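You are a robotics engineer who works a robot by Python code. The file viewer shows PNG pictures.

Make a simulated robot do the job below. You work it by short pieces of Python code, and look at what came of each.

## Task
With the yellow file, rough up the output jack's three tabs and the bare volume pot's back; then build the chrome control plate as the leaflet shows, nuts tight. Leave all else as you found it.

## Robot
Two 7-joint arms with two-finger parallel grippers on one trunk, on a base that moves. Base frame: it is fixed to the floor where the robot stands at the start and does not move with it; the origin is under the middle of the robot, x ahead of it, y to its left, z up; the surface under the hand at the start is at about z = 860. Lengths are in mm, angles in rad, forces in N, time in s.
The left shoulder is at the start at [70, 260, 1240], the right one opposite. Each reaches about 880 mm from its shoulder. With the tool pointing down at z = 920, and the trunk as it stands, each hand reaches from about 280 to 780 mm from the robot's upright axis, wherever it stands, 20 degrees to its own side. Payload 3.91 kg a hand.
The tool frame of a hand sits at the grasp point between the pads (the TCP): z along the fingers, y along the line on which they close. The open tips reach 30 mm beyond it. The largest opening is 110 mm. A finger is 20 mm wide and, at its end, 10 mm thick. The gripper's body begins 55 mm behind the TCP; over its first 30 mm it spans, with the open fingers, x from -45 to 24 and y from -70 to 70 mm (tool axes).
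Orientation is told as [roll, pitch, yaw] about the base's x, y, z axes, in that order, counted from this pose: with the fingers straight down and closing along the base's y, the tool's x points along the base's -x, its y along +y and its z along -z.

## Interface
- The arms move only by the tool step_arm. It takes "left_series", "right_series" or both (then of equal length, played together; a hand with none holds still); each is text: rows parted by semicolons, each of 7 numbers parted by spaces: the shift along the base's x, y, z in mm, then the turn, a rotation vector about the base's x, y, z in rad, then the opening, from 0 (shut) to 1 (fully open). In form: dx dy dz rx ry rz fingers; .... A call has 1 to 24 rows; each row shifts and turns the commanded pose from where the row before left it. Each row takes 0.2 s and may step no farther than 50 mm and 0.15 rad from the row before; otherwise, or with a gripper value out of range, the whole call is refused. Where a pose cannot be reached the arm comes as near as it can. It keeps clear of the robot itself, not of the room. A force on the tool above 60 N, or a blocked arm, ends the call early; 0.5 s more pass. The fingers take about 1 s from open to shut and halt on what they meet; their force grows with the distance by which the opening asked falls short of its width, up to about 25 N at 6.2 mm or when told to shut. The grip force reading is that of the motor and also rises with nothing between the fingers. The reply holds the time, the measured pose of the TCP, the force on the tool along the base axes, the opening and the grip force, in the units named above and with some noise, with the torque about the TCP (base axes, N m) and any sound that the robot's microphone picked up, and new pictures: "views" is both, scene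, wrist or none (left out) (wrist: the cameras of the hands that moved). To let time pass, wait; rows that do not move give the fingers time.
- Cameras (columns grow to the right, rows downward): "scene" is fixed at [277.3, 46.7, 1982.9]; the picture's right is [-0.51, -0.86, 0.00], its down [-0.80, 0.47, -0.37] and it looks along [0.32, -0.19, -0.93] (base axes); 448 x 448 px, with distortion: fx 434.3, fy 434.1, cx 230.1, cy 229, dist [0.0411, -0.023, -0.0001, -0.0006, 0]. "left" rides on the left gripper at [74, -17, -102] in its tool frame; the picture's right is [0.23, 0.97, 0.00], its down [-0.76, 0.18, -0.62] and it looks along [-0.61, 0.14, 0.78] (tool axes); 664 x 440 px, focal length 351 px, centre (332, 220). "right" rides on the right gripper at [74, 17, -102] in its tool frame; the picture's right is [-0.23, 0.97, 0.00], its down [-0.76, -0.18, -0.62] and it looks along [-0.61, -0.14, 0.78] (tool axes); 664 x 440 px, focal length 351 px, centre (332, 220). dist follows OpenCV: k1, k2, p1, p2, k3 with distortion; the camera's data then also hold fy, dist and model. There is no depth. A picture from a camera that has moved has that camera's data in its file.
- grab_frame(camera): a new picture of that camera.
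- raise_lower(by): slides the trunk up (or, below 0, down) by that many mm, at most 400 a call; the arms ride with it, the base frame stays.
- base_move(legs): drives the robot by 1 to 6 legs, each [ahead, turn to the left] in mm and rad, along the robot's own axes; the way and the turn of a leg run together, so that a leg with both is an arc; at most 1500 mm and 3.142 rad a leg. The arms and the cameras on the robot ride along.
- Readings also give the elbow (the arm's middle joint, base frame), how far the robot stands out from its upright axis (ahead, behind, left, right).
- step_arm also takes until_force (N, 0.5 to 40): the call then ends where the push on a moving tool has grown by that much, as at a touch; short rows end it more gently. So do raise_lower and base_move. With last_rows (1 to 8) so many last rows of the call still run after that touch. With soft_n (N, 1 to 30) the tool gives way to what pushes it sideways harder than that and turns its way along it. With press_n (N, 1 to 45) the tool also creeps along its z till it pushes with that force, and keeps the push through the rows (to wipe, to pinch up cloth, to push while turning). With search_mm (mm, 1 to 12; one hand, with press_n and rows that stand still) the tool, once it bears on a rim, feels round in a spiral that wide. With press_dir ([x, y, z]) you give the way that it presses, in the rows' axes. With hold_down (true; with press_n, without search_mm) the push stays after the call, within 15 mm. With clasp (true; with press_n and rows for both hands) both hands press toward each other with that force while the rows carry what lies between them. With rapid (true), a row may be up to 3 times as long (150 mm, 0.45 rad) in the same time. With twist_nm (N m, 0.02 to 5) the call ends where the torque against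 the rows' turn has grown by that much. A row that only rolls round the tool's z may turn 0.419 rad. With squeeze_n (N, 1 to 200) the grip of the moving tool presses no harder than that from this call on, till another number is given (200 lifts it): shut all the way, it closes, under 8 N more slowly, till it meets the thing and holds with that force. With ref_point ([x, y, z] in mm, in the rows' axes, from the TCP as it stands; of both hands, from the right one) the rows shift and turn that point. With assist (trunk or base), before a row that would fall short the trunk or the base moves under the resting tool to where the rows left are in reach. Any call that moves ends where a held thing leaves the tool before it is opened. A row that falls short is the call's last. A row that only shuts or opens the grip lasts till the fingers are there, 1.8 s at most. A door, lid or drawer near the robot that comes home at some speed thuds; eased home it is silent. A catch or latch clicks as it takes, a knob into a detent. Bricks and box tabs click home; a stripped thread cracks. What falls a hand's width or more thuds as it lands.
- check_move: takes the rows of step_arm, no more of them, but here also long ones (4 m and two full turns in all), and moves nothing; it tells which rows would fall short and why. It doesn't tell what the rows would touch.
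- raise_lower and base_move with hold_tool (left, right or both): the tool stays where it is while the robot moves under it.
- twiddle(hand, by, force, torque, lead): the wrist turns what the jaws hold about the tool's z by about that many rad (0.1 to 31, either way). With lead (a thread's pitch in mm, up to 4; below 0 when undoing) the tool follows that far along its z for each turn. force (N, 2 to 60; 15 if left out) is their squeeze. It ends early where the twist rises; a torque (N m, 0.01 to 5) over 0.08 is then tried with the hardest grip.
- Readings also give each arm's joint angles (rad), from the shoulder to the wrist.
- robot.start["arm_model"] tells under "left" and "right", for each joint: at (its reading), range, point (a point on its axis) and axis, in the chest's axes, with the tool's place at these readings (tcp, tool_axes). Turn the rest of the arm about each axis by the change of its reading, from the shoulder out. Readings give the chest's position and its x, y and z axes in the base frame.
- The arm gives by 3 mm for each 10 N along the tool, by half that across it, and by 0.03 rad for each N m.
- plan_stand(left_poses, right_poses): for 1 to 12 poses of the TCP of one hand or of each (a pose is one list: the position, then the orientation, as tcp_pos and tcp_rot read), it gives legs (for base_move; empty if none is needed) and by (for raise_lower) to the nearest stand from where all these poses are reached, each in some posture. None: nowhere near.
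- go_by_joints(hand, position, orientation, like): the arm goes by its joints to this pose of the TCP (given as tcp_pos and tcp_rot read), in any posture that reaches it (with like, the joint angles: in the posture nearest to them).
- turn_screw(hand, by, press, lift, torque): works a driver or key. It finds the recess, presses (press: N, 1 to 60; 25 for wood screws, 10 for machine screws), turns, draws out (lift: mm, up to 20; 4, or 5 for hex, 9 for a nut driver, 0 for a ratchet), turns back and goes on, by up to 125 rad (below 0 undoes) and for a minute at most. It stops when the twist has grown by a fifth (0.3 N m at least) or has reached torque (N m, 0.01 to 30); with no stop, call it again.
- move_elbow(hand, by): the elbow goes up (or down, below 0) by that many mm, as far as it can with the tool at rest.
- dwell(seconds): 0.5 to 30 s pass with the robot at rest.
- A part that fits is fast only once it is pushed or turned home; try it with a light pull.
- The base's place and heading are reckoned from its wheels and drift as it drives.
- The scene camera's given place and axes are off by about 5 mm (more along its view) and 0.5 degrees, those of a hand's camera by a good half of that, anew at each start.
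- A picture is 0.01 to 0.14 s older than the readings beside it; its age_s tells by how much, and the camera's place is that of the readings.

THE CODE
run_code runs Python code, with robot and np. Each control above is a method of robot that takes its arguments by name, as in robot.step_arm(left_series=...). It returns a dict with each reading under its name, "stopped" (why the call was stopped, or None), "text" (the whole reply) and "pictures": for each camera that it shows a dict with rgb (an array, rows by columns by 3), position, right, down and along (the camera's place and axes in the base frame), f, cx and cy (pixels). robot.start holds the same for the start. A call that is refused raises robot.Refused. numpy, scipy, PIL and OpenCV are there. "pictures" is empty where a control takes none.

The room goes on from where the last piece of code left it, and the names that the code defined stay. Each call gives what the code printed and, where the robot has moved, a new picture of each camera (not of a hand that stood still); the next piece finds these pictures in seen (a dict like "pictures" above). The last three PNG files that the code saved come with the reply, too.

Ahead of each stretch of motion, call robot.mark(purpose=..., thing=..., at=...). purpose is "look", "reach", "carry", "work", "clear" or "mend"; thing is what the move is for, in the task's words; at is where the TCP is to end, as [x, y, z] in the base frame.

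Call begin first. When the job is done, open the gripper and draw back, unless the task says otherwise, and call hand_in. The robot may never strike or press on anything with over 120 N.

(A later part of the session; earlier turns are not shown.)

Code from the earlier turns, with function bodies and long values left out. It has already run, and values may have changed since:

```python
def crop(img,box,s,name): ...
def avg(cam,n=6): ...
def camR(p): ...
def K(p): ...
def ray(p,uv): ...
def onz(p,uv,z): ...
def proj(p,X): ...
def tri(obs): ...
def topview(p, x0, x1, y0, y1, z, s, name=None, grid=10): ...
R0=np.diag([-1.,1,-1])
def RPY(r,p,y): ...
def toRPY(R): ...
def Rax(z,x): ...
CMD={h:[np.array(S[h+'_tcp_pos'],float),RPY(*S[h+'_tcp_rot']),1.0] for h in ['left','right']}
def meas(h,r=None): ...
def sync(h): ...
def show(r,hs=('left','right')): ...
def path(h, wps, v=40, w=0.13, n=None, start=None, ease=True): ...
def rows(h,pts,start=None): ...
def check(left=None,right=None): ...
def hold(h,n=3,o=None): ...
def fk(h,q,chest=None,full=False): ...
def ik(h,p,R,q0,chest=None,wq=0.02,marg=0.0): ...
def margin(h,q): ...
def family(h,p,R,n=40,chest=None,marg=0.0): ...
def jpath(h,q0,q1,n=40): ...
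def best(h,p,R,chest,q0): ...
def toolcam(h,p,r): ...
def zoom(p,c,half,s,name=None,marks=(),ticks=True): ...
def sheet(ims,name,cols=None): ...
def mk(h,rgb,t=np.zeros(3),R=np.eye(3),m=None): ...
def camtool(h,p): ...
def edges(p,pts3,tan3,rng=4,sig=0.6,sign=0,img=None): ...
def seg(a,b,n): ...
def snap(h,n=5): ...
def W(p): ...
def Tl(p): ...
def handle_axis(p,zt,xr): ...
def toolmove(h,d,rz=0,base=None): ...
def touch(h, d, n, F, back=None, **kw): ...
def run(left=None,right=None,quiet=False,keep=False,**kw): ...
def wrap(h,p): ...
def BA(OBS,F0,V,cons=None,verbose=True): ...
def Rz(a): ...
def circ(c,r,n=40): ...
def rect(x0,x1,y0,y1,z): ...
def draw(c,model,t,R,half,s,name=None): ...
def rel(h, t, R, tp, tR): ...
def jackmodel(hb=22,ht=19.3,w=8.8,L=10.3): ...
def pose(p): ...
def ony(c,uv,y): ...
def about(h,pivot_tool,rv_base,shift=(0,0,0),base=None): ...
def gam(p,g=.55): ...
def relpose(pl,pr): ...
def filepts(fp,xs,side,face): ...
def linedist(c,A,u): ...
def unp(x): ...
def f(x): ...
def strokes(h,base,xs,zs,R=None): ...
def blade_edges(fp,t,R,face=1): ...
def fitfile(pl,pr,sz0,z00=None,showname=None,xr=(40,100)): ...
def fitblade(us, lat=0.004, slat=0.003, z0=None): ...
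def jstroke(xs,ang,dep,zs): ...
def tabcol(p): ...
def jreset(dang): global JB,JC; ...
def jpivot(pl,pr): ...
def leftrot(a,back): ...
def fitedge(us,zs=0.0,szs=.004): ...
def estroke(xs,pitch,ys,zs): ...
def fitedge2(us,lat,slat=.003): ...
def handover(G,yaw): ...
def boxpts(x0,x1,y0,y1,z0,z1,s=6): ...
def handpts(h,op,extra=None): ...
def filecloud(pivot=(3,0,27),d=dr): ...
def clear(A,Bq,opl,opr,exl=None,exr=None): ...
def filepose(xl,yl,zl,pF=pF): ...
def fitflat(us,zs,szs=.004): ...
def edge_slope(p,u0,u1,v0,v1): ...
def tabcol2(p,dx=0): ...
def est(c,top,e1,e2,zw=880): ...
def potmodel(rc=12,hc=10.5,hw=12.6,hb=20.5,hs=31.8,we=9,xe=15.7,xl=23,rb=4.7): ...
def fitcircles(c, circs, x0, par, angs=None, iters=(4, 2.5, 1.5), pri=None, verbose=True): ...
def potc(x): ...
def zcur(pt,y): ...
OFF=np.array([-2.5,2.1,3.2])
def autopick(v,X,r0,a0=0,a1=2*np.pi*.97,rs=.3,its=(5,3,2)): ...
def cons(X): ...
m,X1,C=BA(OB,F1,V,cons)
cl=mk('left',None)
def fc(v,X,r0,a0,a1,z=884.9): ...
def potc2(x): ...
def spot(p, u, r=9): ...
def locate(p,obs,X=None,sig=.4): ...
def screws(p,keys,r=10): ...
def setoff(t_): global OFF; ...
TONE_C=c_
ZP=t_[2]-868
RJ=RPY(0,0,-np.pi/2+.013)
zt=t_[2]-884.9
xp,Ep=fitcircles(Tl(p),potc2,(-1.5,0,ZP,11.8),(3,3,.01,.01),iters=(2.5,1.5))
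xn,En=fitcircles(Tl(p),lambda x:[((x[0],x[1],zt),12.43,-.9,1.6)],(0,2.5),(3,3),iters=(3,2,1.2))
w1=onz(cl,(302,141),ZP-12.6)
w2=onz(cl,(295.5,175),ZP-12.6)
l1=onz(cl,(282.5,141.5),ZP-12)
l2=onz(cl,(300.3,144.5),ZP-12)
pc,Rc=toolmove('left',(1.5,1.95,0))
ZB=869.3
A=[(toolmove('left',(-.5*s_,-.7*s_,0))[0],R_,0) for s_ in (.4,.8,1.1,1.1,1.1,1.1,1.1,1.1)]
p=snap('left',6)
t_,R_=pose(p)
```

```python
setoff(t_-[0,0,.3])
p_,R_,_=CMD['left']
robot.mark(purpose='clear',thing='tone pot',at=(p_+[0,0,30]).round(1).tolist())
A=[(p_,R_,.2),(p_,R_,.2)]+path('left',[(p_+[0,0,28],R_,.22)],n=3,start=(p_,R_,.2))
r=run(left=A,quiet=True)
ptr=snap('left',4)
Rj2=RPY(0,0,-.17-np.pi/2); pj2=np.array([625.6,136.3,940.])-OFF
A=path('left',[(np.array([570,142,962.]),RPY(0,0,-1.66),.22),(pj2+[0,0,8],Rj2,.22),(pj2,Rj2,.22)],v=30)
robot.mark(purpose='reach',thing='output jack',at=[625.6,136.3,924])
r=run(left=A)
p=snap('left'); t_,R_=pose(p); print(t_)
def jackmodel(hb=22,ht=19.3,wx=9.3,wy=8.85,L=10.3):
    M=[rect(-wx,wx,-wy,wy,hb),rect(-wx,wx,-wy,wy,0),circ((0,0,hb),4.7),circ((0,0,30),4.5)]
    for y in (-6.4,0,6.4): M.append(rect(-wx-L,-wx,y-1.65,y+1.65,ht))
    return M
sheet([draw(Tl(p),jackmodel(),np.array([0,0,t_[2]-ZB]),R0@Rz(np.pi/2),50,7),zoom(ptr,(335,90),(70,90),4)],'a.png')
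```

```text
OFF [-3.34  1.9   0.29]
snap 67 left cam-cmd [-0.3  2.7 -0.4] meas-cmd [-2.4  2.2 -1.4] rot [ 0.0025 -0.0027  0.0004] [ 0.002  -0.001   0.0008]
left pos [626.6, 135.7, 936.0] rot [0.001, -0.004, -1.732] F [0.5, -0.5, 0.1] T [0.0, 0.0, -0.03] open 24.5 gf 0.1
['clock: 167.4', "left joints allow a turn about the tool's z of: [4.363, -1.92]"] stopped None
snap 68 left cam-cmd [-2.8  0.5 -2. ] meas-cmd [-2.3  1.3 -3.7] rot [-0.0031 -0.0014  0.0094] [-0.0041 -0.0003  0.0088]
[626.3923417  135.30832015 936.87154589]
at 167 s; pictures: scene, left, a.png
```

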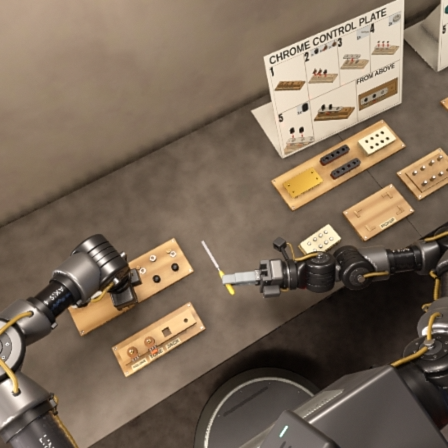

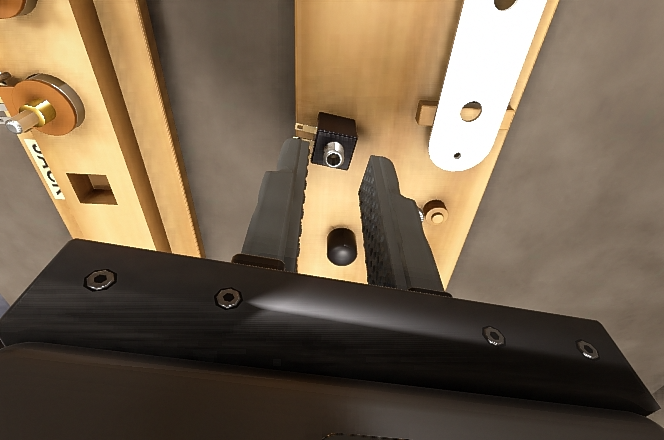

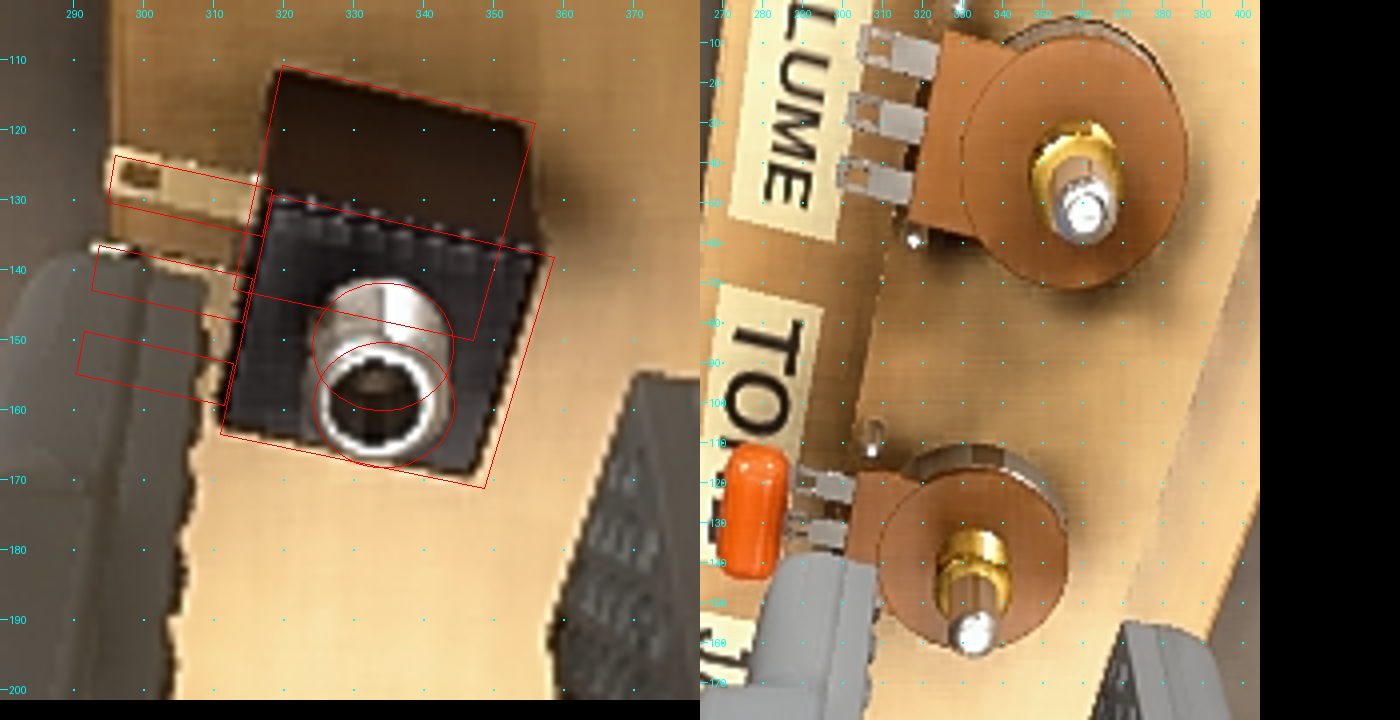

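```python
JK_VIEW=p
pc,Rc=toolmove('left',(0.2,-.5,13.0))
r=run(left=path('left',[(pc,Rc,.15)],n=3)+[(pc,Rc,.15),(pc,Rc,0),(pc,Rc,0)])
pk0=snap('left'); t_,R_=pose(pk0); print(t_); ZJ=t_[2]-ZB
assert 6.5<r['left_opening']<9
p_,R_,_=CMD['left']
OFF=np.array([-3.3,1.2,-1.5])
pk1=np.array([502.3,103.2,884.9+ZJ+4])-OFF
A=path('left',[(p_+[0,0,28],R_,0),(np.array([560,112,972.]),RPY(0,0,-1.63),0),(pk1+[0,0,16],RJ,0),(pk1,RJ,0)],v=27)
robot.mark(purpose='carry',thing='output jack',at=[502.3,103.2,925])
r=run(left=A)
p=snap('left',8); t_,R_=pose(p); print(t_)
sheet([draw(Tl(pk0),jackmodel(),np.array([0,0,ZJ]),R0@Rz(np.pi/2),45,8),zoom(p,(335,135),45,8)],'a.png')
```

```text
left pos [626.3, 137.8, 923.7] rot [0.001, -0.003, -1.738] F [0.4, -1.1, 0.3] T [-0.02, -0.02, 0.03] open 7.8 gf 25.1
['clock: 169.3', "left joints allow a turn about the tool's z of: [4.363, -1.92]"] stopped None
snap 69 left cam-cmd [-0.3  2.  -1.2] meas-cmd [-2.2  3.1 -3. ] rot [-0.0022 -0.0021  0.0056] [-0.0031 -0.0005  0.0028]
[627.2349965  137.24641657 924.58783605]
left pos [500.9, 103.9, 944.2] rot [0.003, -0.002, -1.561] F [-0.1, 0.4, 0.6] T [-0.07, 0.01, 0.01] open 7.8 gf 24.7
['clock: 171.5', "left joints allow a turn about the tool's z of: [4.887, -1.222]"] stopped None
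snap 70 left cam-cmd [-2.6  3.4 -0.1] meas-cmd [-4.7  1.9 -1.5] rot [-0.0009 -0.0029 -0.0017] [-0.002  -0.003  -0.0032]
[501.96657098 104.65464838 944.90799096]
at 171 s; pictures: scene, left, a.png
```

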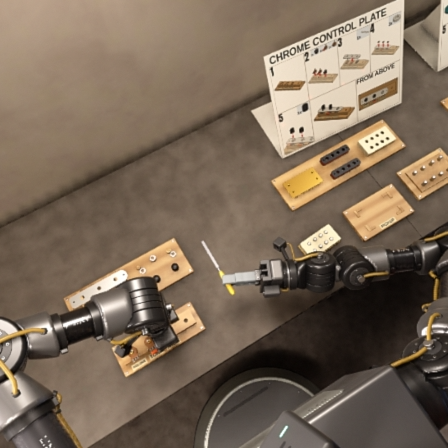

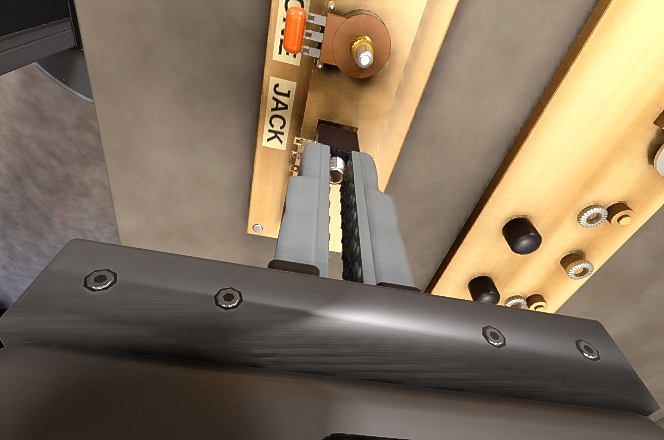

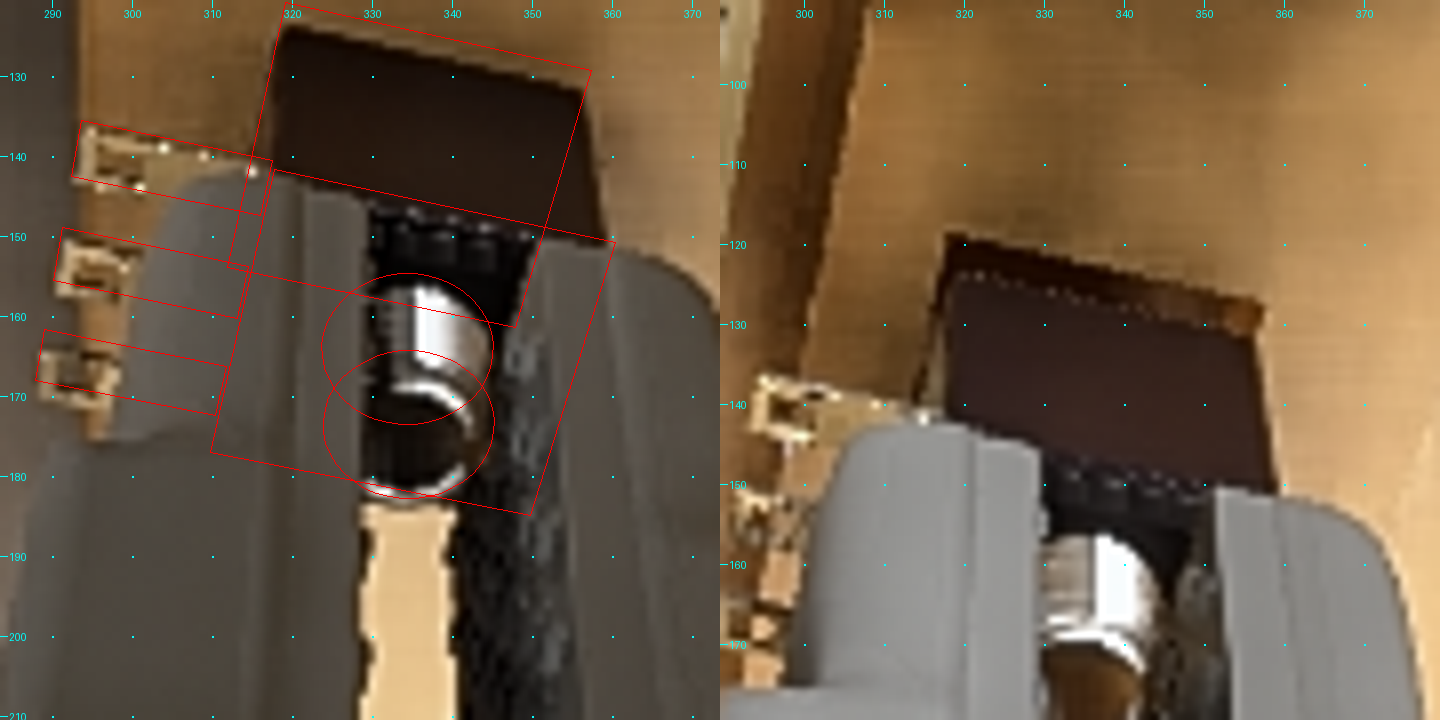

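```python
ob=screws(p,['j_nr'],8); c_,t_,R_=locate(p,ob+[('q_nl',np.array([317.8,118.4])),('q_fl',np.array([357.6,127.2]))]); print(t_)
zt=t_[2]-884.9
j1,j2=onz(cl,(318.7,123.7),ZJ-.6),onz(cl,(356.2,131.7),ZJ-.6); n1,n2=onz(cl,(317.8,118.4),zt),onz(cl,(357.6,127.2),zt)
print(j1.round(2),j2.round(2),n1.round(2),n2.round(2))
dj=(n1+n2)/2-(j1+j2)/2; dj[0]-=.55; ya=np.arctan2((n1-n2)[0],(n2-n1)[1])-np.arctan2((j1-j2)[0],(j2-j1)[1]); print(dj,ya)
assert abs(dj[0])<2 and abs(dj[1])<2
pc,Rc=toolmove('left',(dj[0],dj[1],0))
A=[(pc+[0,0,-1],Rc,0),(pc+[0,0,-2.5],Rc,0)]+[(pc+[0,0,-2.5-1.4*(i+1)],Rc,0) for i in range(16)]
r=run(left=A,until_force=4,keep=(0,0,1))
p=snap('left',6); t_,R_=pose(p); print(t_,'jack bottom',t_[2]-ZJ)
zoom(p,(335,135),45,10,'a.png')
```

```text
locate [ 0.0468  0.238   0.5515 -0.0009  0.0003  0.0008] [ 0.1  0.4  0.2 -0.1 -0.3 -0.2]
[502.01333724 104.8926152  945.4594648 ]
[ 7.66 -9.26 54.69] [ 7.79  8.96 54.69] [ 7.71 -9.88 60.56] [ 7.73 10.03 60.56]
[-0.55836959  0.2241091   5.87162876] 0.005710407885304795
left pos [501.3, 103.2, 927.4] rot [0.004, 0.001, -1.551] F [-0.6, 0.5, 0.9] T [0.0, -0.04, 0.0] open 7.8 gf 25.1
['clock: 174.9', "left joints allow a turn about the tool's z of: [4.887, -1.222]", "stopped in row 15 (left hand): the force on the tool changed by as much as was asked; the commanded pose now lies on the row's line, as far along as the tool got"] stopped stopped in row 15 (left hand): the force on the tool changed by as much as was asked; the commanded pose now lies on the row's line, as far along as the tool got
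snap 71 left cam-cmd [-3.3  1.1 -1.2] meas-cmd [-4.5  1.8  0. ] rot [ 0.001  -0.0019  0.0079] [ 0.0011 -0.004   0.0068]
[501.91650919 102.88592623 926.78116637] jack bottom 871.4933303220125
at 175 s; pictures: scene, left, a.png
```

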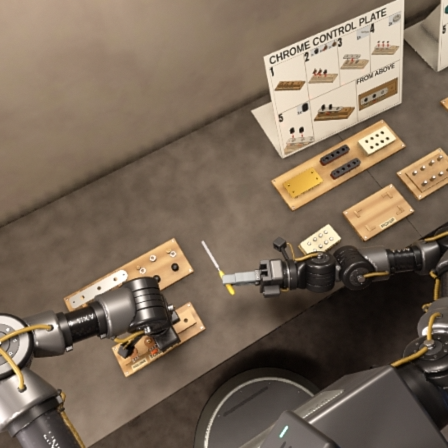

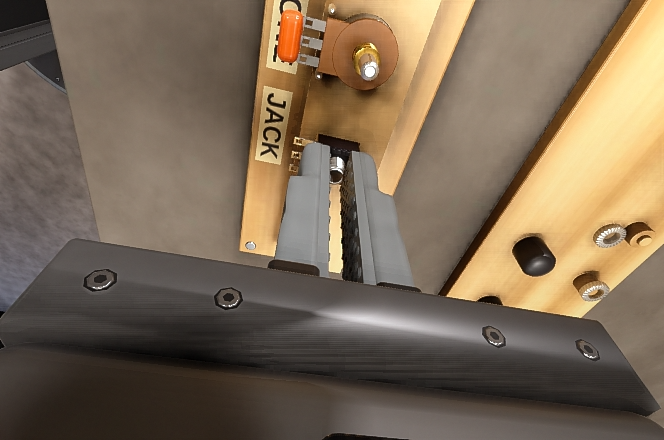

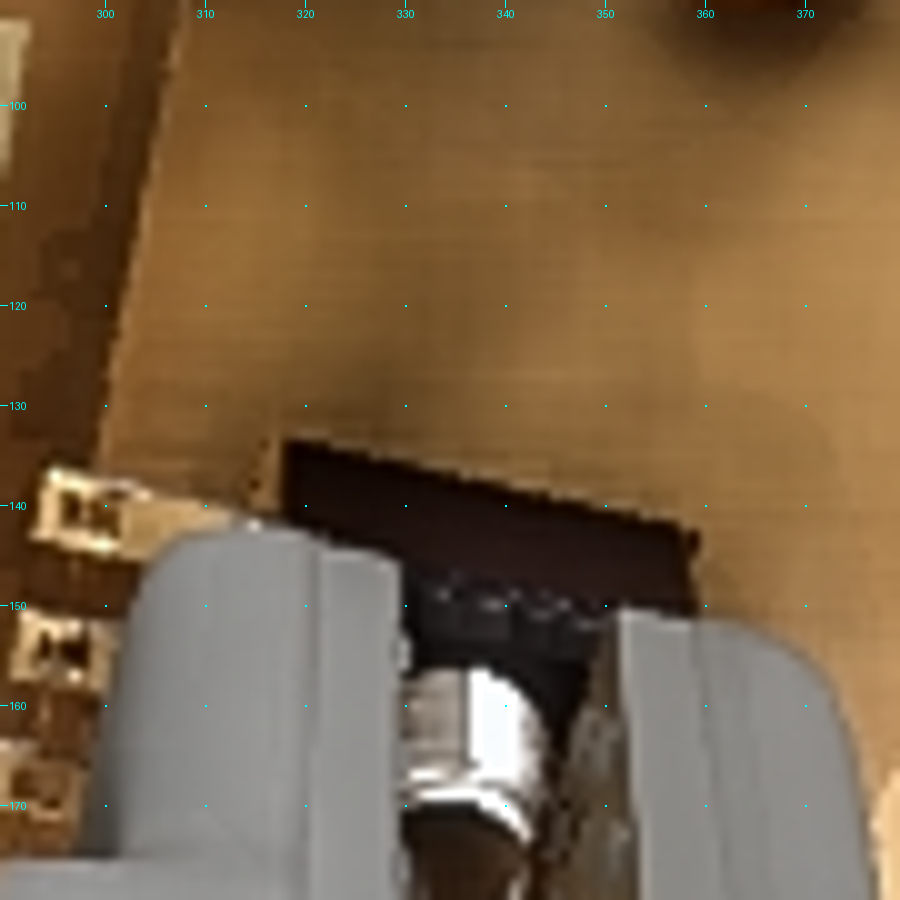

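```python
setoff(t_+[0,0,.3])
p_,R_,_=CMD['left']
robot.mark(purpose='clear',thing='output jack',at=(p_+[0,0,28]).round(1).tolist())
A=[(p_,R_,.2),(p_,R_,.2)]+path('left',[(p_+[0,0,28],R_,.25)],n=3,start=(p_,R_,.2))
r=run(left=A,quiet=True)
pkr=snap('left',5)
ims=[]
for c,ys in ((TONE_C,(246.5,200.8)),(C['S41'][0],(246.5,)),(C['S42'][0],(246.5,)),(C['L3'][0],(246.5,155))):
    for y in ys:
        x,E=fitcircles(c,lambda x:[((x[0],x[1],879.3),x[2],0,6.1)],(689.2,y,5),(5,5,1),iters=(4,2.5,1.5)); ims.append(zoom(c,E.mean(0),18,8,marks=list(E)))
sheet(ims,'a.png',3)
topview(TONE_C,660,725,150,300,879.3,8,'b.png',10)
zoom(pkr,(335,95),(80,95),5,'c.png')
```

```text
OFF [-3.91  1.44 -0.32]
snap 72 left cam-cmd [-2.   1.3  0.3] meas-cmd [-1.7  1.5 -0.4] rot [-0.0001 -0.0024  0.007 ] [ 0.0011 -0.004   0.0068]
[688.89 246.94   4.85] [0.05 0.06 0.04] rms 0.21
[689.55 200.83   4.8 ] [0.06 0.08 0.05] rms 0.19
[688.8  246.92   5.02] [0.06 0.05 0.04] rms 0.16
[688.76 246.87   5.01] [0.05 0.05 0.04] rms 0.19
[688.28 245.95   4.44] [0.13 0.11 0.09] rms 0.5
[689.81 154.41   4.88] [0.09 0.09 0.07] rms 0.31
at 177 s; pictures: scene, left, a.png, b.png, c.png
```

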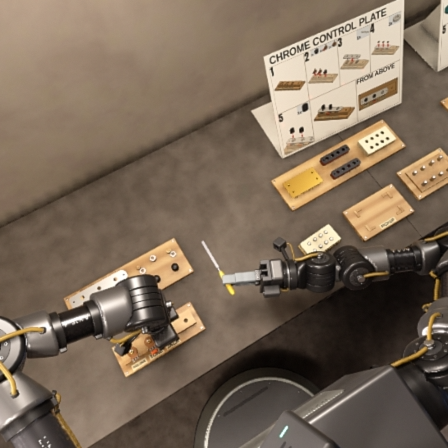

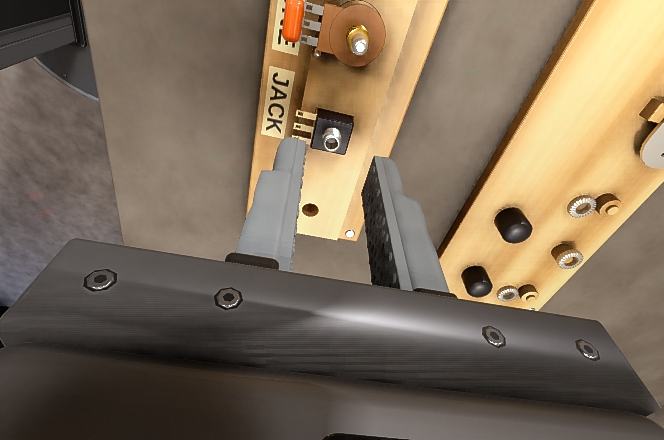

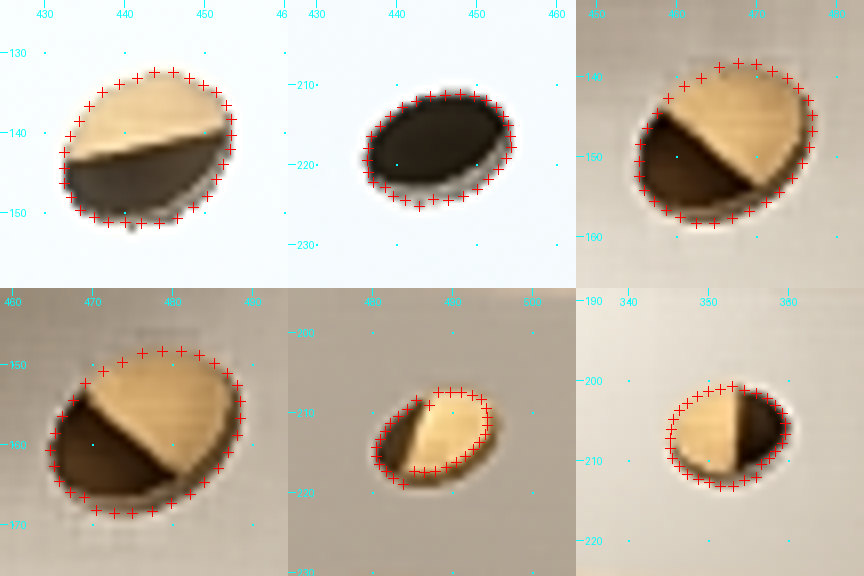

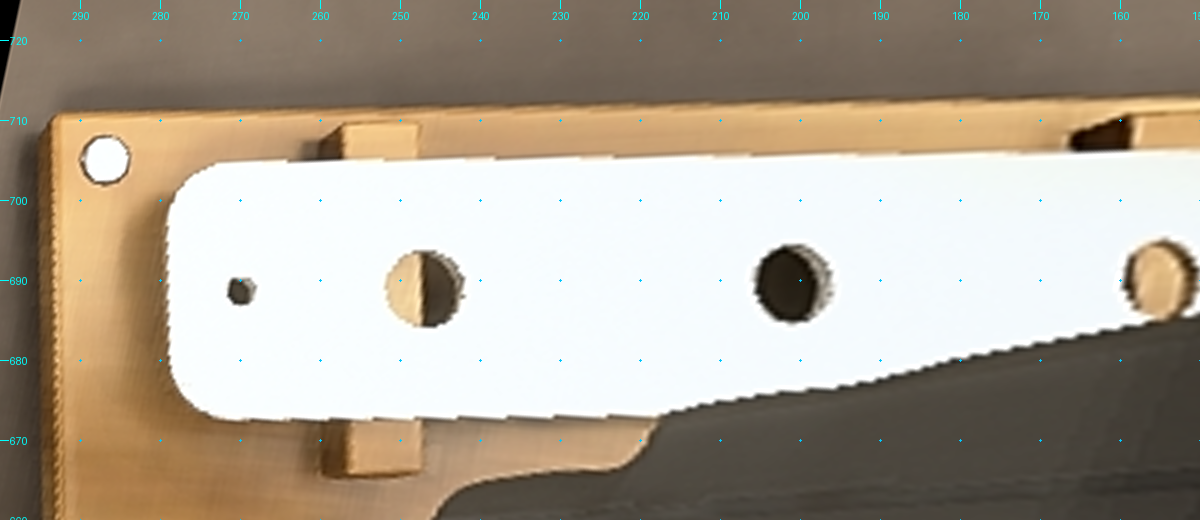

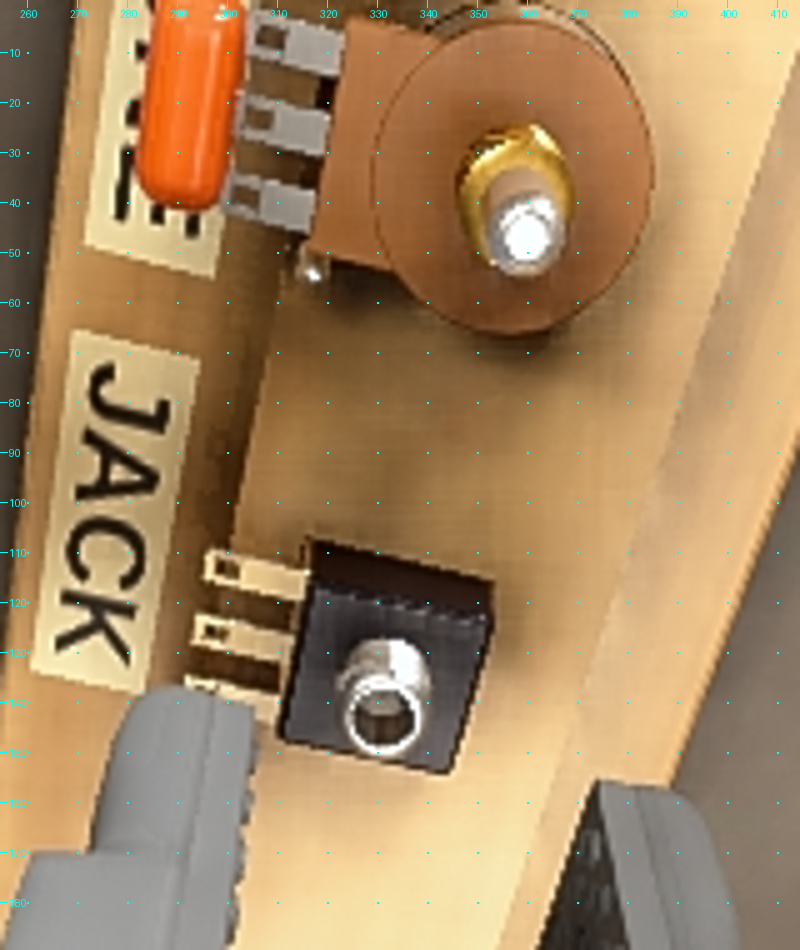

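```python
RP=RPY(0,0,-np.pi/2+.012); OFF=np.array([-2.2,1.5,-.8]); pp_=np.array([689.15,223.9,916.])-OFF
A=path('left',[(np.array([590,160,975.]),RP,.35),(pp_+[-6,-4,26],RP,.42),(pp_,RP,.42)],v=32)
check(left=A)
robot.mark(purpose='reach',thing='chrome control plate',at=[689.2,223.9,904.5])
r=run(left=A)
p=snap('left',6); t_,R_=pose(p); print(t_)
def holes2(c,zt,x0=(0,0,0),xs=(23,-23),r=5.0,zs=.01,its=(5,3,1.5)):
    return fitcircles(c,lambda x:[((x[0]+a_*np.cos(x[2]),x[1]+a_*np.sin(x[2]),x[3]),r,0,6.1) for a_ in xs],(*x0,zt),(5,5,.1,zs),iters=its)
x,E=holes2(Tl(p),t_[2]-879.3,zs=1.5); print(x.round(4))
zoom(p,(335,110),(90,110),5,'a.png',marks=list(E))
```

```text
every row is in reach
left pos [688.2, 222.0, 915.1] rot [0.003, 0.001, -1.556] F [0.2, 0.6, 0.1] T [0.01, 0.01, 0.01] open 45.8 gf 0.1
['clock: 179.0', "left joints allow a turn about the tool's z of: [4.189, -2.094]"] stopped None
snap 73 left cam-cmd [-1.2 -0.2 -0.5] meas-cmd [-3.1 -0.4 -1.7] rot [ 0.0001 -0.0044  0.004 ] [ 0.001  -0.003   0.0028]
[689.16452887 222.09822015 915.68495439]
[ 0.98 -0.43  0.01 35.63] [0.19 0.07 0.   0.32] rms 0.6
[ 0.975  -0.4303  0.0099 35.6274]
at 179 s; pictures: scene, left, a.png
```

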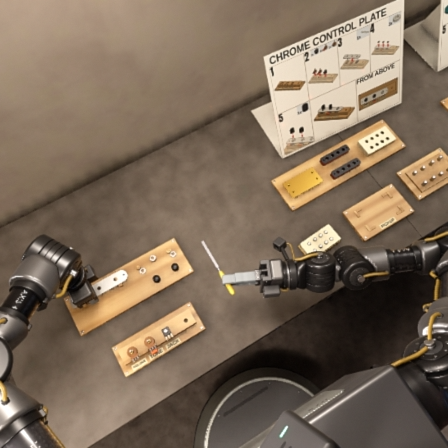

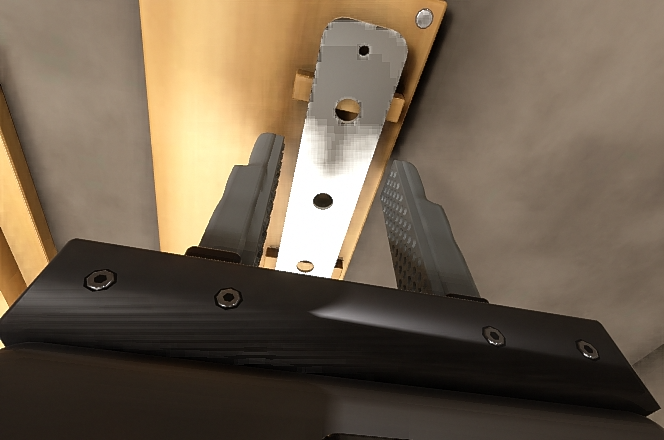

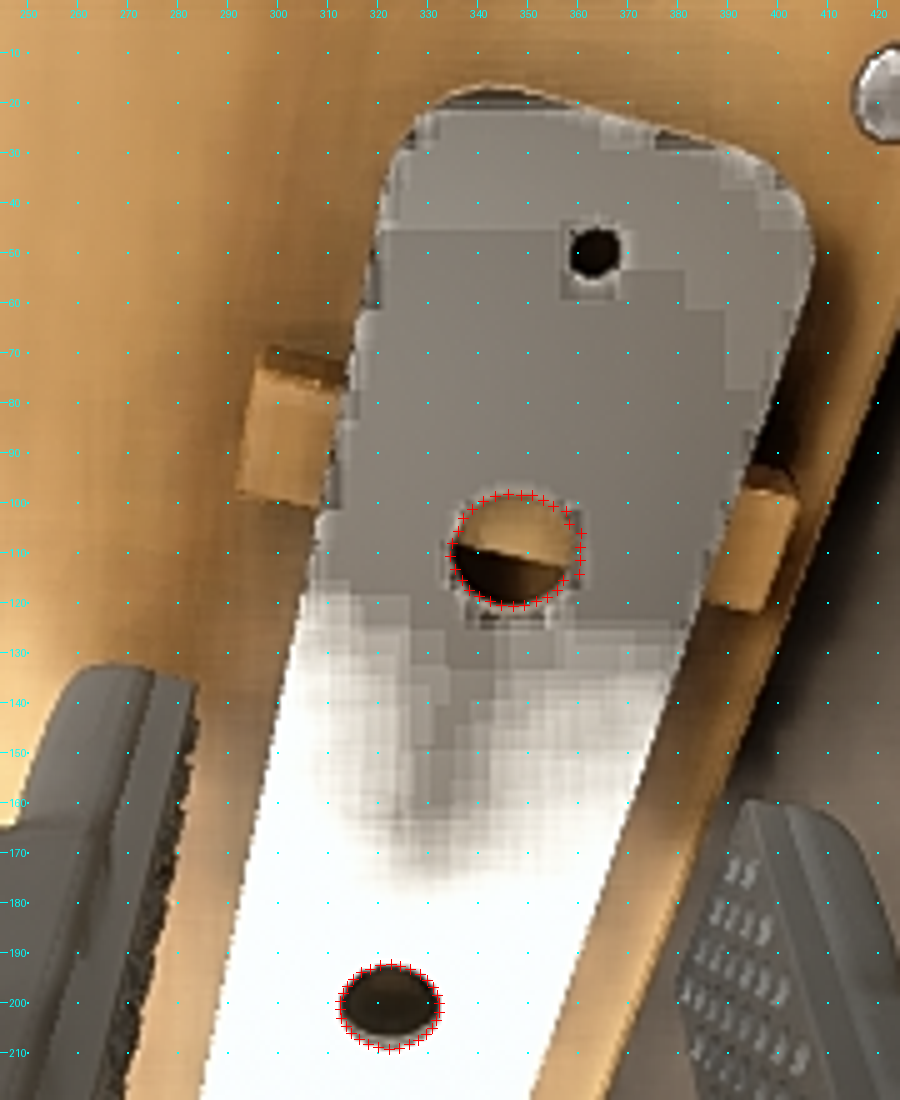

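```python
pc,Rc=toolmove('left',(1.1,-.4,10.8))
r=run(left=path('left',[(pc,Rc,.37)],n=3)+[(pc,Rc,.37),(pc,Rc,0),(pc,Rc,0)])
assert 28<r['left_opening']<33
pp0=snap('left',5); t_,R_=pose(pp0); print(t_)
robot.mark(purpose='carry',thing='chrome control plate',at=[501.5,171.8,920])
p_,R_,_=CMD['left']
r=run(left=path('left',[(p_+[-8,-2,42],R_,0)],v=18))
pp1=snap('left',5)
xa,Ea=holes2(Tl(pp0),25.3,zs=2); xb,Eb=holes2(Tl(pp1),25.3,zs=2); print(xa.round(4),xb.round(4))
sheet([zoom(pp0,(340,130),(70,125),4,marks=list(Ea)),zoom(pp1,(340,130),(70,125),4,marks=list(Eb))],'a.png')
```

```text
left pos [688.1, 225.4, 903.0] rot [0.002, 0.003, -1.554] F [-0.6, 1.3, 0.5] T [-0.03, 0.0, 0.02] open 31.2 gf 25.3
['clock: 180.7', "left joints allow a turn about the tool's z of: [4.189, -2.094]"] stopped None
snap 74 left cam-cmd [-2.6  1.7 -2.3] meas-cmd [-2.8  1.9 -3. ] rot [ 0.0032 -0.0008  0.0055] [ 0.003  -0.002   0.0048]
[688.23930583 225.31576573 903.34155046]
left pos [680.2, 224.0, 946.9] rot [0.0, 0.003, -1.553] F [0.3, 0.2, -0.7] T [0.03, 0.0, 0.01] open 31.2 gf 24.9
['clock: 182.0', "left joints allow a turn about the tool's z of: [4.189, -2.094]"] stopped None
snap 75 left cam-cmd [-3.9  3.9 -1.1] meas-cmd [-2.7  2.5 -1.1] rot [0.0041 0.0003 0.0041] [0.003  0.     0.0058]
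[-0.93 -0.07  0.01 23.24] [0.23 0.08 0.   0.33] rms 0.58
[-1.77  0.08  0.01 24.26] [0.12 0.05 0.   0.21] rms 0.37
[-0.9288 -0.0747  0.0061 23.2358] [-1.7716  0.077   0.0066 24.256 ]
at 182 s; pictures: scene, left, a.png
```

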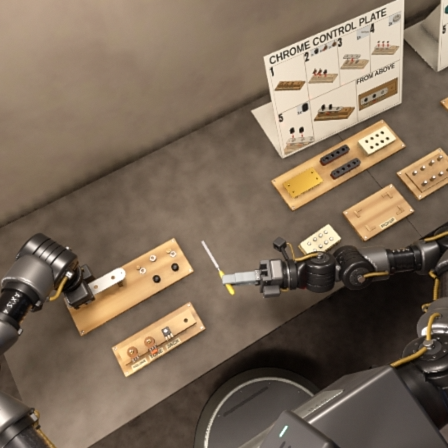

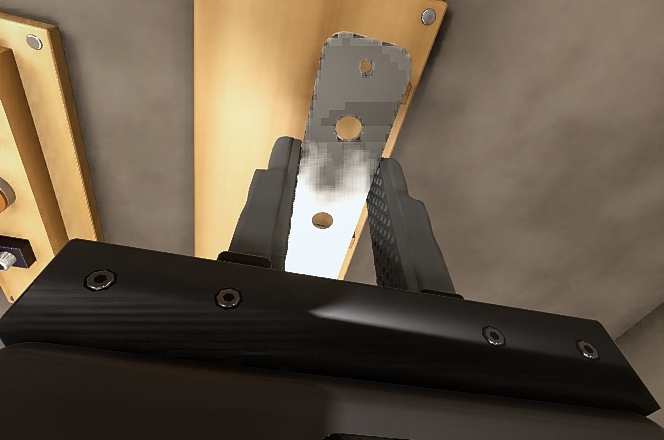

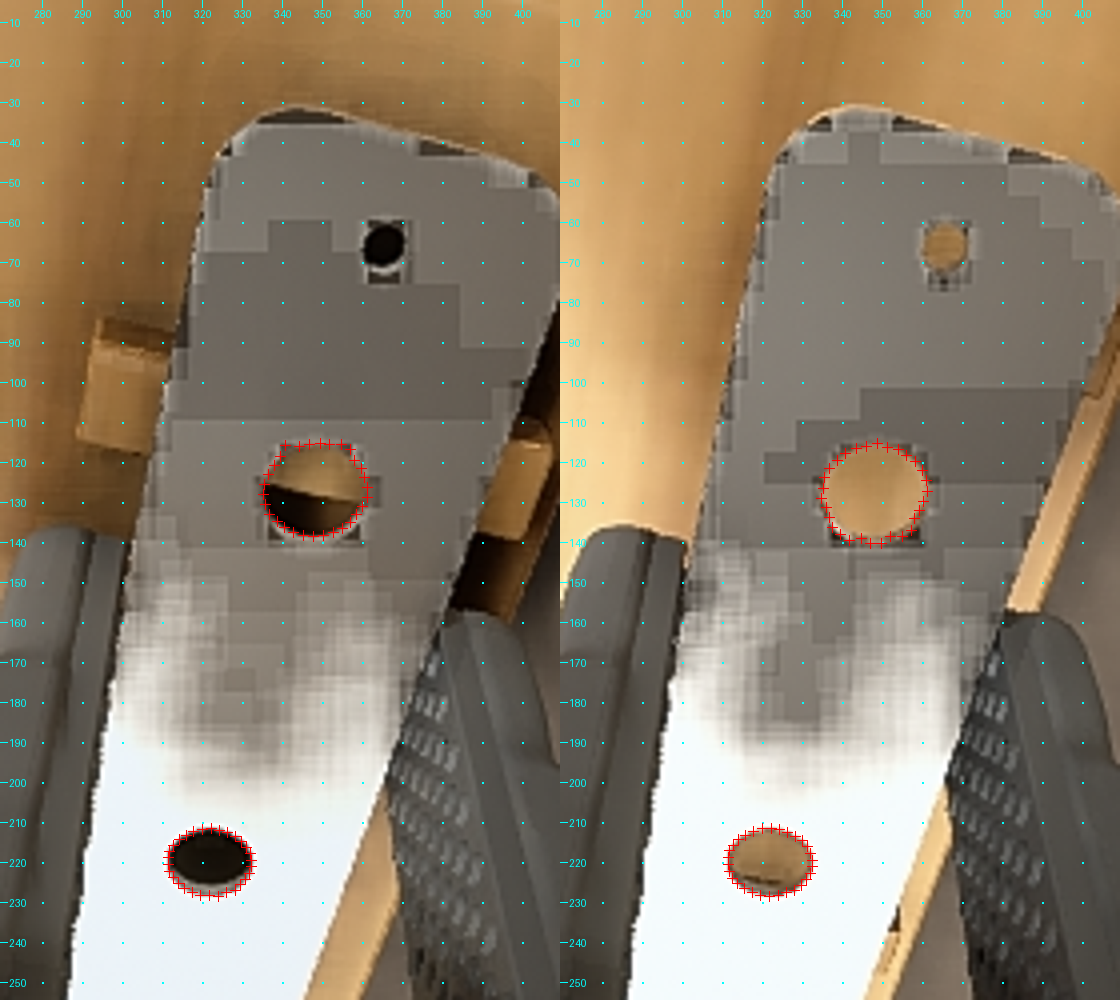

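```python
PLT=np.array([-1.7,.07,24.2]); OFF=np.array([-3.6,2.2,-.6])
RP2=RPY(0,0,-np.pi/2+.013); tp=np.array([501.5,171.8,943.])-RP2@[PLT[0],PLT[1],0]
A=path('left',[(np.array([590,198,962.]),RP2,0),(tp-OFF+[6,2,12],RP2,0),(tp-OFF,RP2,0)],v=28)
r=run(left=A)
p=snap('left',6); t_,R_=pose(p); print(t_)
zoom(p,(340,125),(110,125),4,'a.png')
```

```text
left pos [501.8, 172.1, 942.4] rot [0.002, 0.005, -1.555] F [0.4, 0.5, -1.2] T [0.0, 0.02, 0.02] open 31.2 gf 25.0
['clock: 184.2', "left joints allow a turn about the tool's z of: [4.712, -1.222]"] stopped None
snap 76 left cam-cmd [-3.   1.6  0.6] meas-cmd [-3.2  0.8 -1.2] rot [ 0.0046 -0.0024  0.0046] [ 0.005  -0.0019  0.0028]
[501.92347392 172.49310753 943.30131375]
at 184 s; pictures: scene, left, a.png
```

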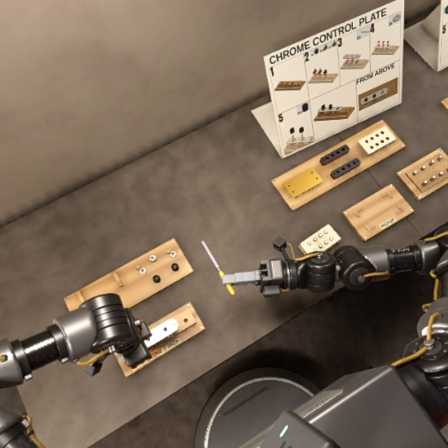

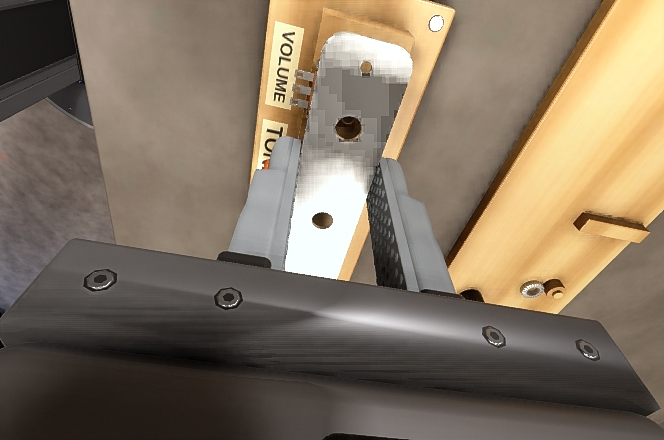

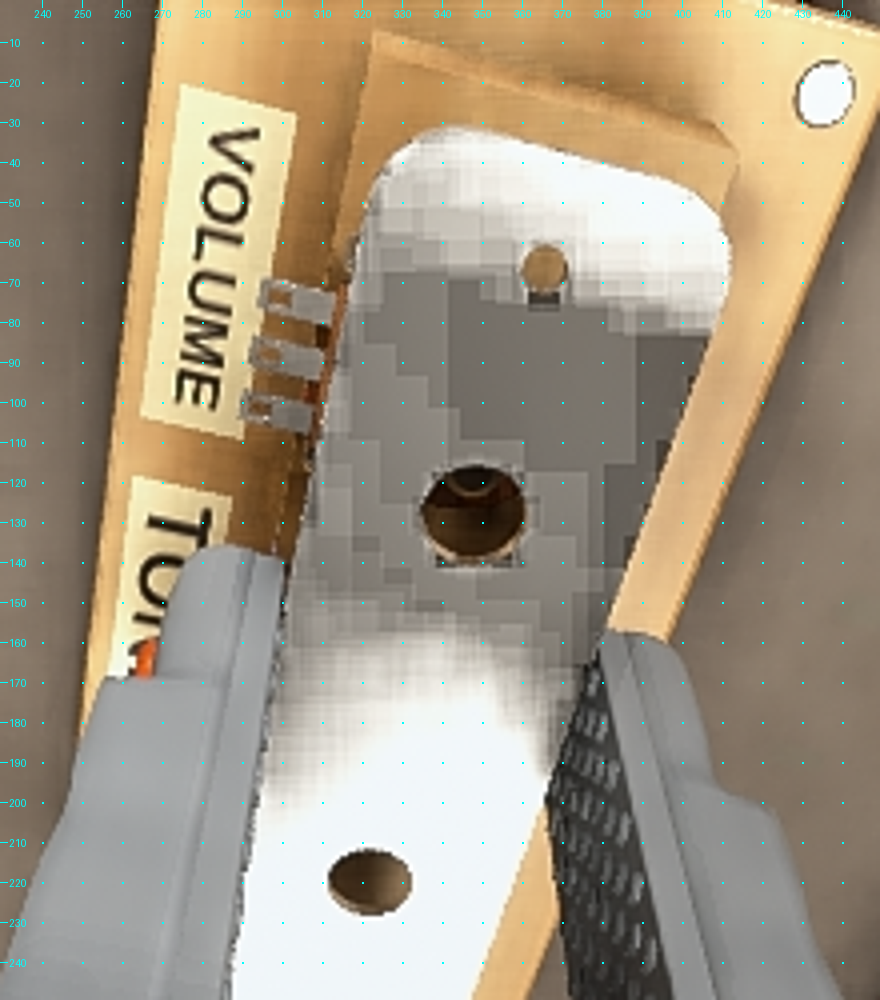

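```python
c_,t_,R_=locate(p,screws(p,['j_fl'],12)+[('b_fl',np.array([414,37.3]))]); print(t_)
NEST=np.array([[501.2,194.55,0],[501.8,148.9,0],[502.3,103.2,0]])
nt=(NEST+[0,0,900]-t_)@R_; print(nt.round(2)); print(onz(cl,(347.3,116.5),t_[2]-912))
hp=np.array([[PLT[0]+a_,PLT[1]+a_*.0066,0] for a_ in (23,-23,-69)]); d=nt-hp; print(d.round(2))
dm=d.mean(0); ang=(d[0,1]-d[2,1])/92; print(dm,ang)
def shiftplate(dx,dy,ang,dz):
    p_,R_,_=CMD['left']; piv=np.array([PLT[0]-23,0,0]); Rn=R_@Rz(ang)
    return p_+R_@(piv+[dx,dy,0])-Rn@piv+[0,0,dz],Rn
pc,Rc=shiftplate(dm[0],dm[1],ang,0)
A=[(pc+[0,0,-1.5],Rc,0)]+[(pc+[0,0,-1.5-2*(i+1)],Rc,0) for i in range(6)]
r=run(left=A,until_force=3,keep=(0,0,1))
p=snap('left',8); t_,R_=pose(p); print(t_)
sheet([zoom(p,(348,130),22,14),zoom(p,(322,220),22,14)],'a.png')
```

```text
locate [-0.5062 -0.9226 -0.1444 -0.0004  0.0001 -0.0001] [-0.   0.2 -0.  -0.1]
[501.41731776 171.57047536 943.15694575]
[[ 22.79   0.07  43.26]
 [-22.86  -0.08  43.06]
 [-68.56  -0.34  42.86]]
[23.06557274 -0.29461823 31.15694575]
[[ 1.49 -0.15 43.26]
 [ 1.84 -0.   43.06]
 [ 2.14  0.04 42.86]]
[ 1.821876   -0.03677752 43.05726194] -0.0020845328927644184
left pos [499.0, 175.4, 927.4] rot [0.002, 0.003, -1.555] F [0.2, -0.5, -1.6] T [0.02, 0.02, 0.0] open 31.2 gf 24.6
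['clock: 185.9', "left joints allow a turn about the tool's z of: [4.712, -1.222]"] stopped None
snap 77 left cam-cmd [-3.4  3.8 -0.3] meas-cmd [-5.9  2.3 -2.7] rot [ 0.0035 -0.0015  0.0001] [ 0.003  -0.002   0.0007]
[500.23917079 176.15987279 928.58679111]
at 186 s; pictures: scene, left, a.png
```

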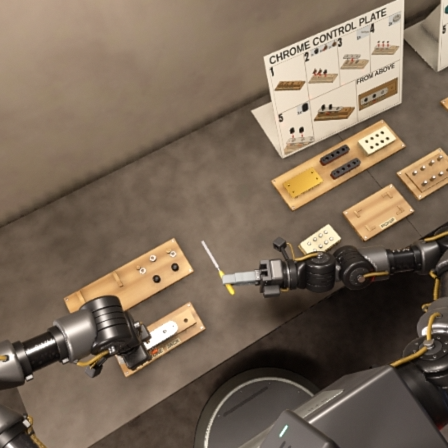

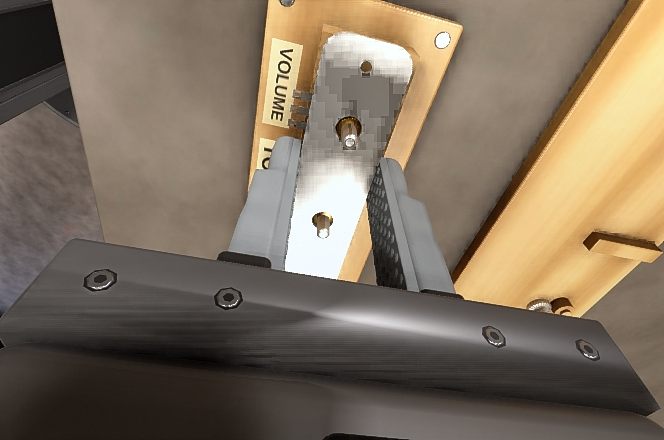

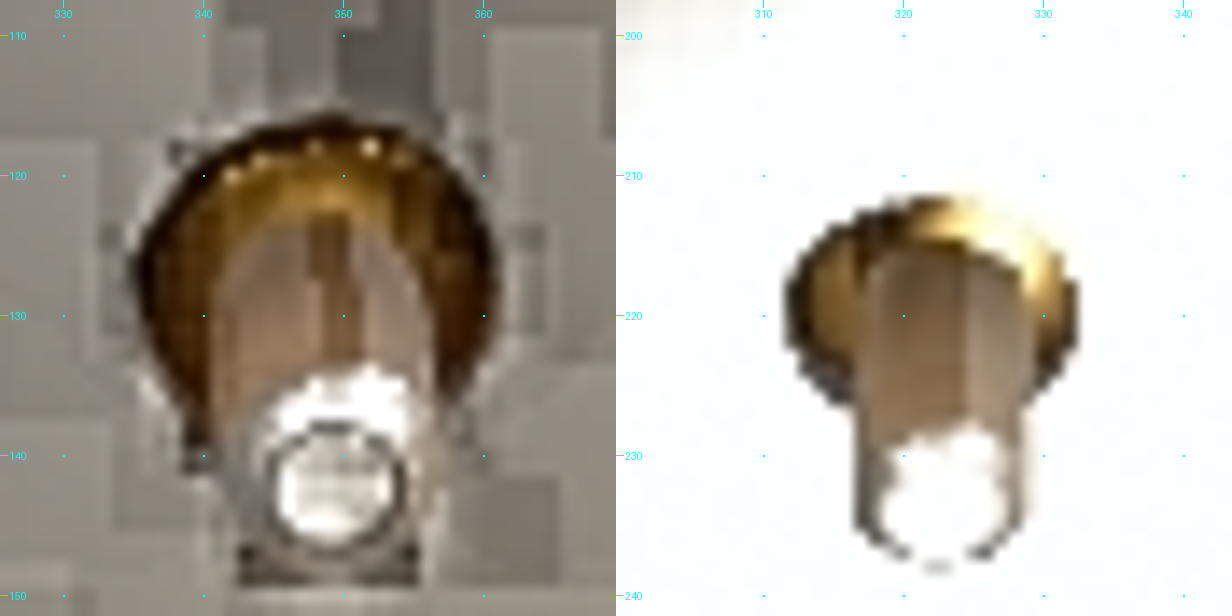

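```python
c_,t_,R_=locate(p,screws(p,['j_fl'],12)); print(t_)
nt=(NEST+[0,0,900]-t_)@R_; print((nt-hp).round(2))
for zs in (911.5,912.5):
    print(zs,[ (onz(cl,u,t_[2]-zs)-h_)[:2].round(2) for u,h_ in (((349.3,141.8),hp[0]),((322.5,233.5),hp[1]))])
for zs in (900.3,901.3):
    print(zs,[ (onz(cl,u,t_[2]-zs)-h_-[3,0,0])[:2].round(2) for u,h_ in (((349.8,122.5),hp[0]),((323.8,215.2),hp[1]))])
L=[proj(cl,circ(h_+[0,0,24.2],5)) for h_ in hp[:2]]
sheet([zoom(p,(348,130),22,14,marks=L),zoom(p,(322,220),22,14,marks=L)],'a.png')
```

```text
locate [ 0.2334 -0.695   0.1599 -0.0001 -0.0001 -0.0001] [0. 0.]
[500.47260387 175.4648754  928.74665689]
[[-2.32  0.75 28.81]
 [-1.97  0.95 28.67]
 [-1.67  1.05 28.52]]
911.5 [array([-2.12,  0.75]), array([-2.01,  0.79])]
912.5 [array([-1.66,  0.59]), array([-1.17,  0.63])]
900.3 [array([-2.32,  0.68]), array([-3.22,  0.81])]
901.3 [array([-1.92,  0.53]), array([-2.46,  0.66])]
at 186 s; pictures: a.png
```

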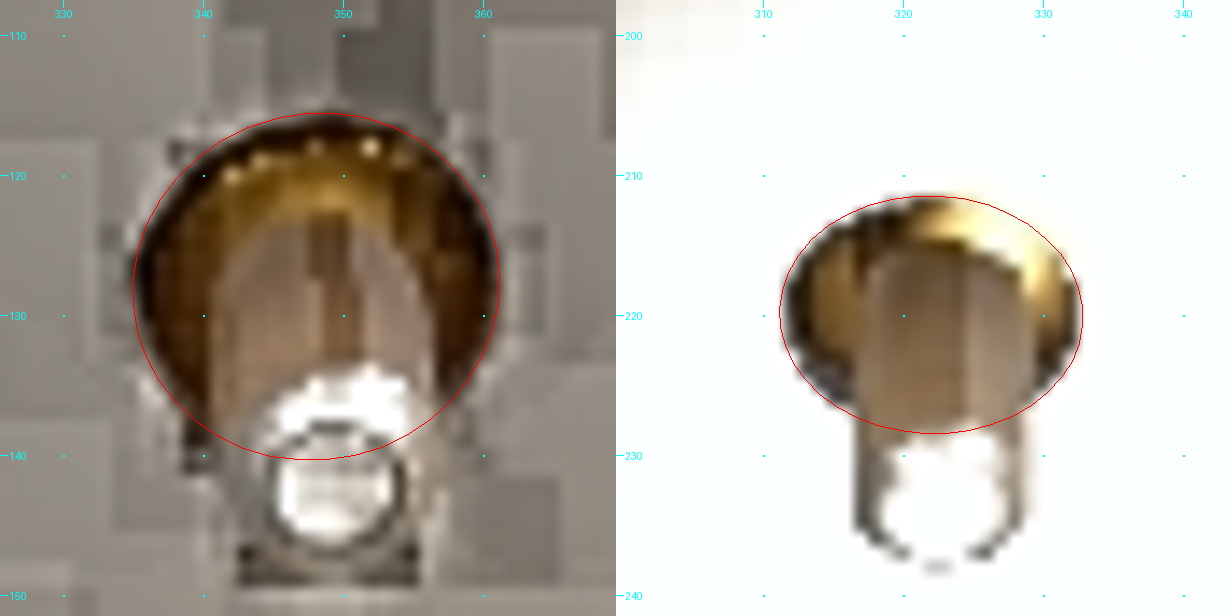

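```python
def plate_off(p,guess):
    c_,t_,R_=locate(p,screws(p,['j_fl'],12)); nt=(NEST+[0,0,900]-t_)@R_; print(t_,(nt-hp)[:,:2].round(2).tolist()); return t_
pc,Rc=shiftplate(-1.9,.7,0,0)
r=run(left=[(pc,Rc,0)]*2)
p=snap('left',8); t_=plate_off(p,0)
Ls=[proj(cl,circ(h_+[0,0,t_[2]-911.7],2.0)) for h_ in hp[:2]]
sheet([zoom(p,(348,130),22,14,marks=L+Ls),zoom(p,(322,220),22,14,marks=L+Ls)],'a.png')
```

```text
left pos [502.8, 172.4, 927.1] rot [0.002, 0.003, -1.555] F [0.0, -1.1, -0.5] T [0.05, 0.0, -0.01] open 31.2 gf 25.1
['clock: 186.8', "left joints allow a turn about the tool's z of: [4.712, -1.222]"] stopped None
snap 78 left cam-cmd [-3.5  3.5 -1.7] meas-cmd [-2.8  1.2 -3. ] rot [ 0.0031 -0.0008  0.0021] [ 0.003  -0.002   0.0007]
locate [-0.556  -0.4607 -0.1304 -0.0001  0.0001  0.0001] [-0.  0.]
[501.92071141 173.09761022 927.6143026 ] [[0.08, -0.62], [0.43, -0.48], [0.73, -0.43]]
at 187 s; pictures: scene, a.png
```

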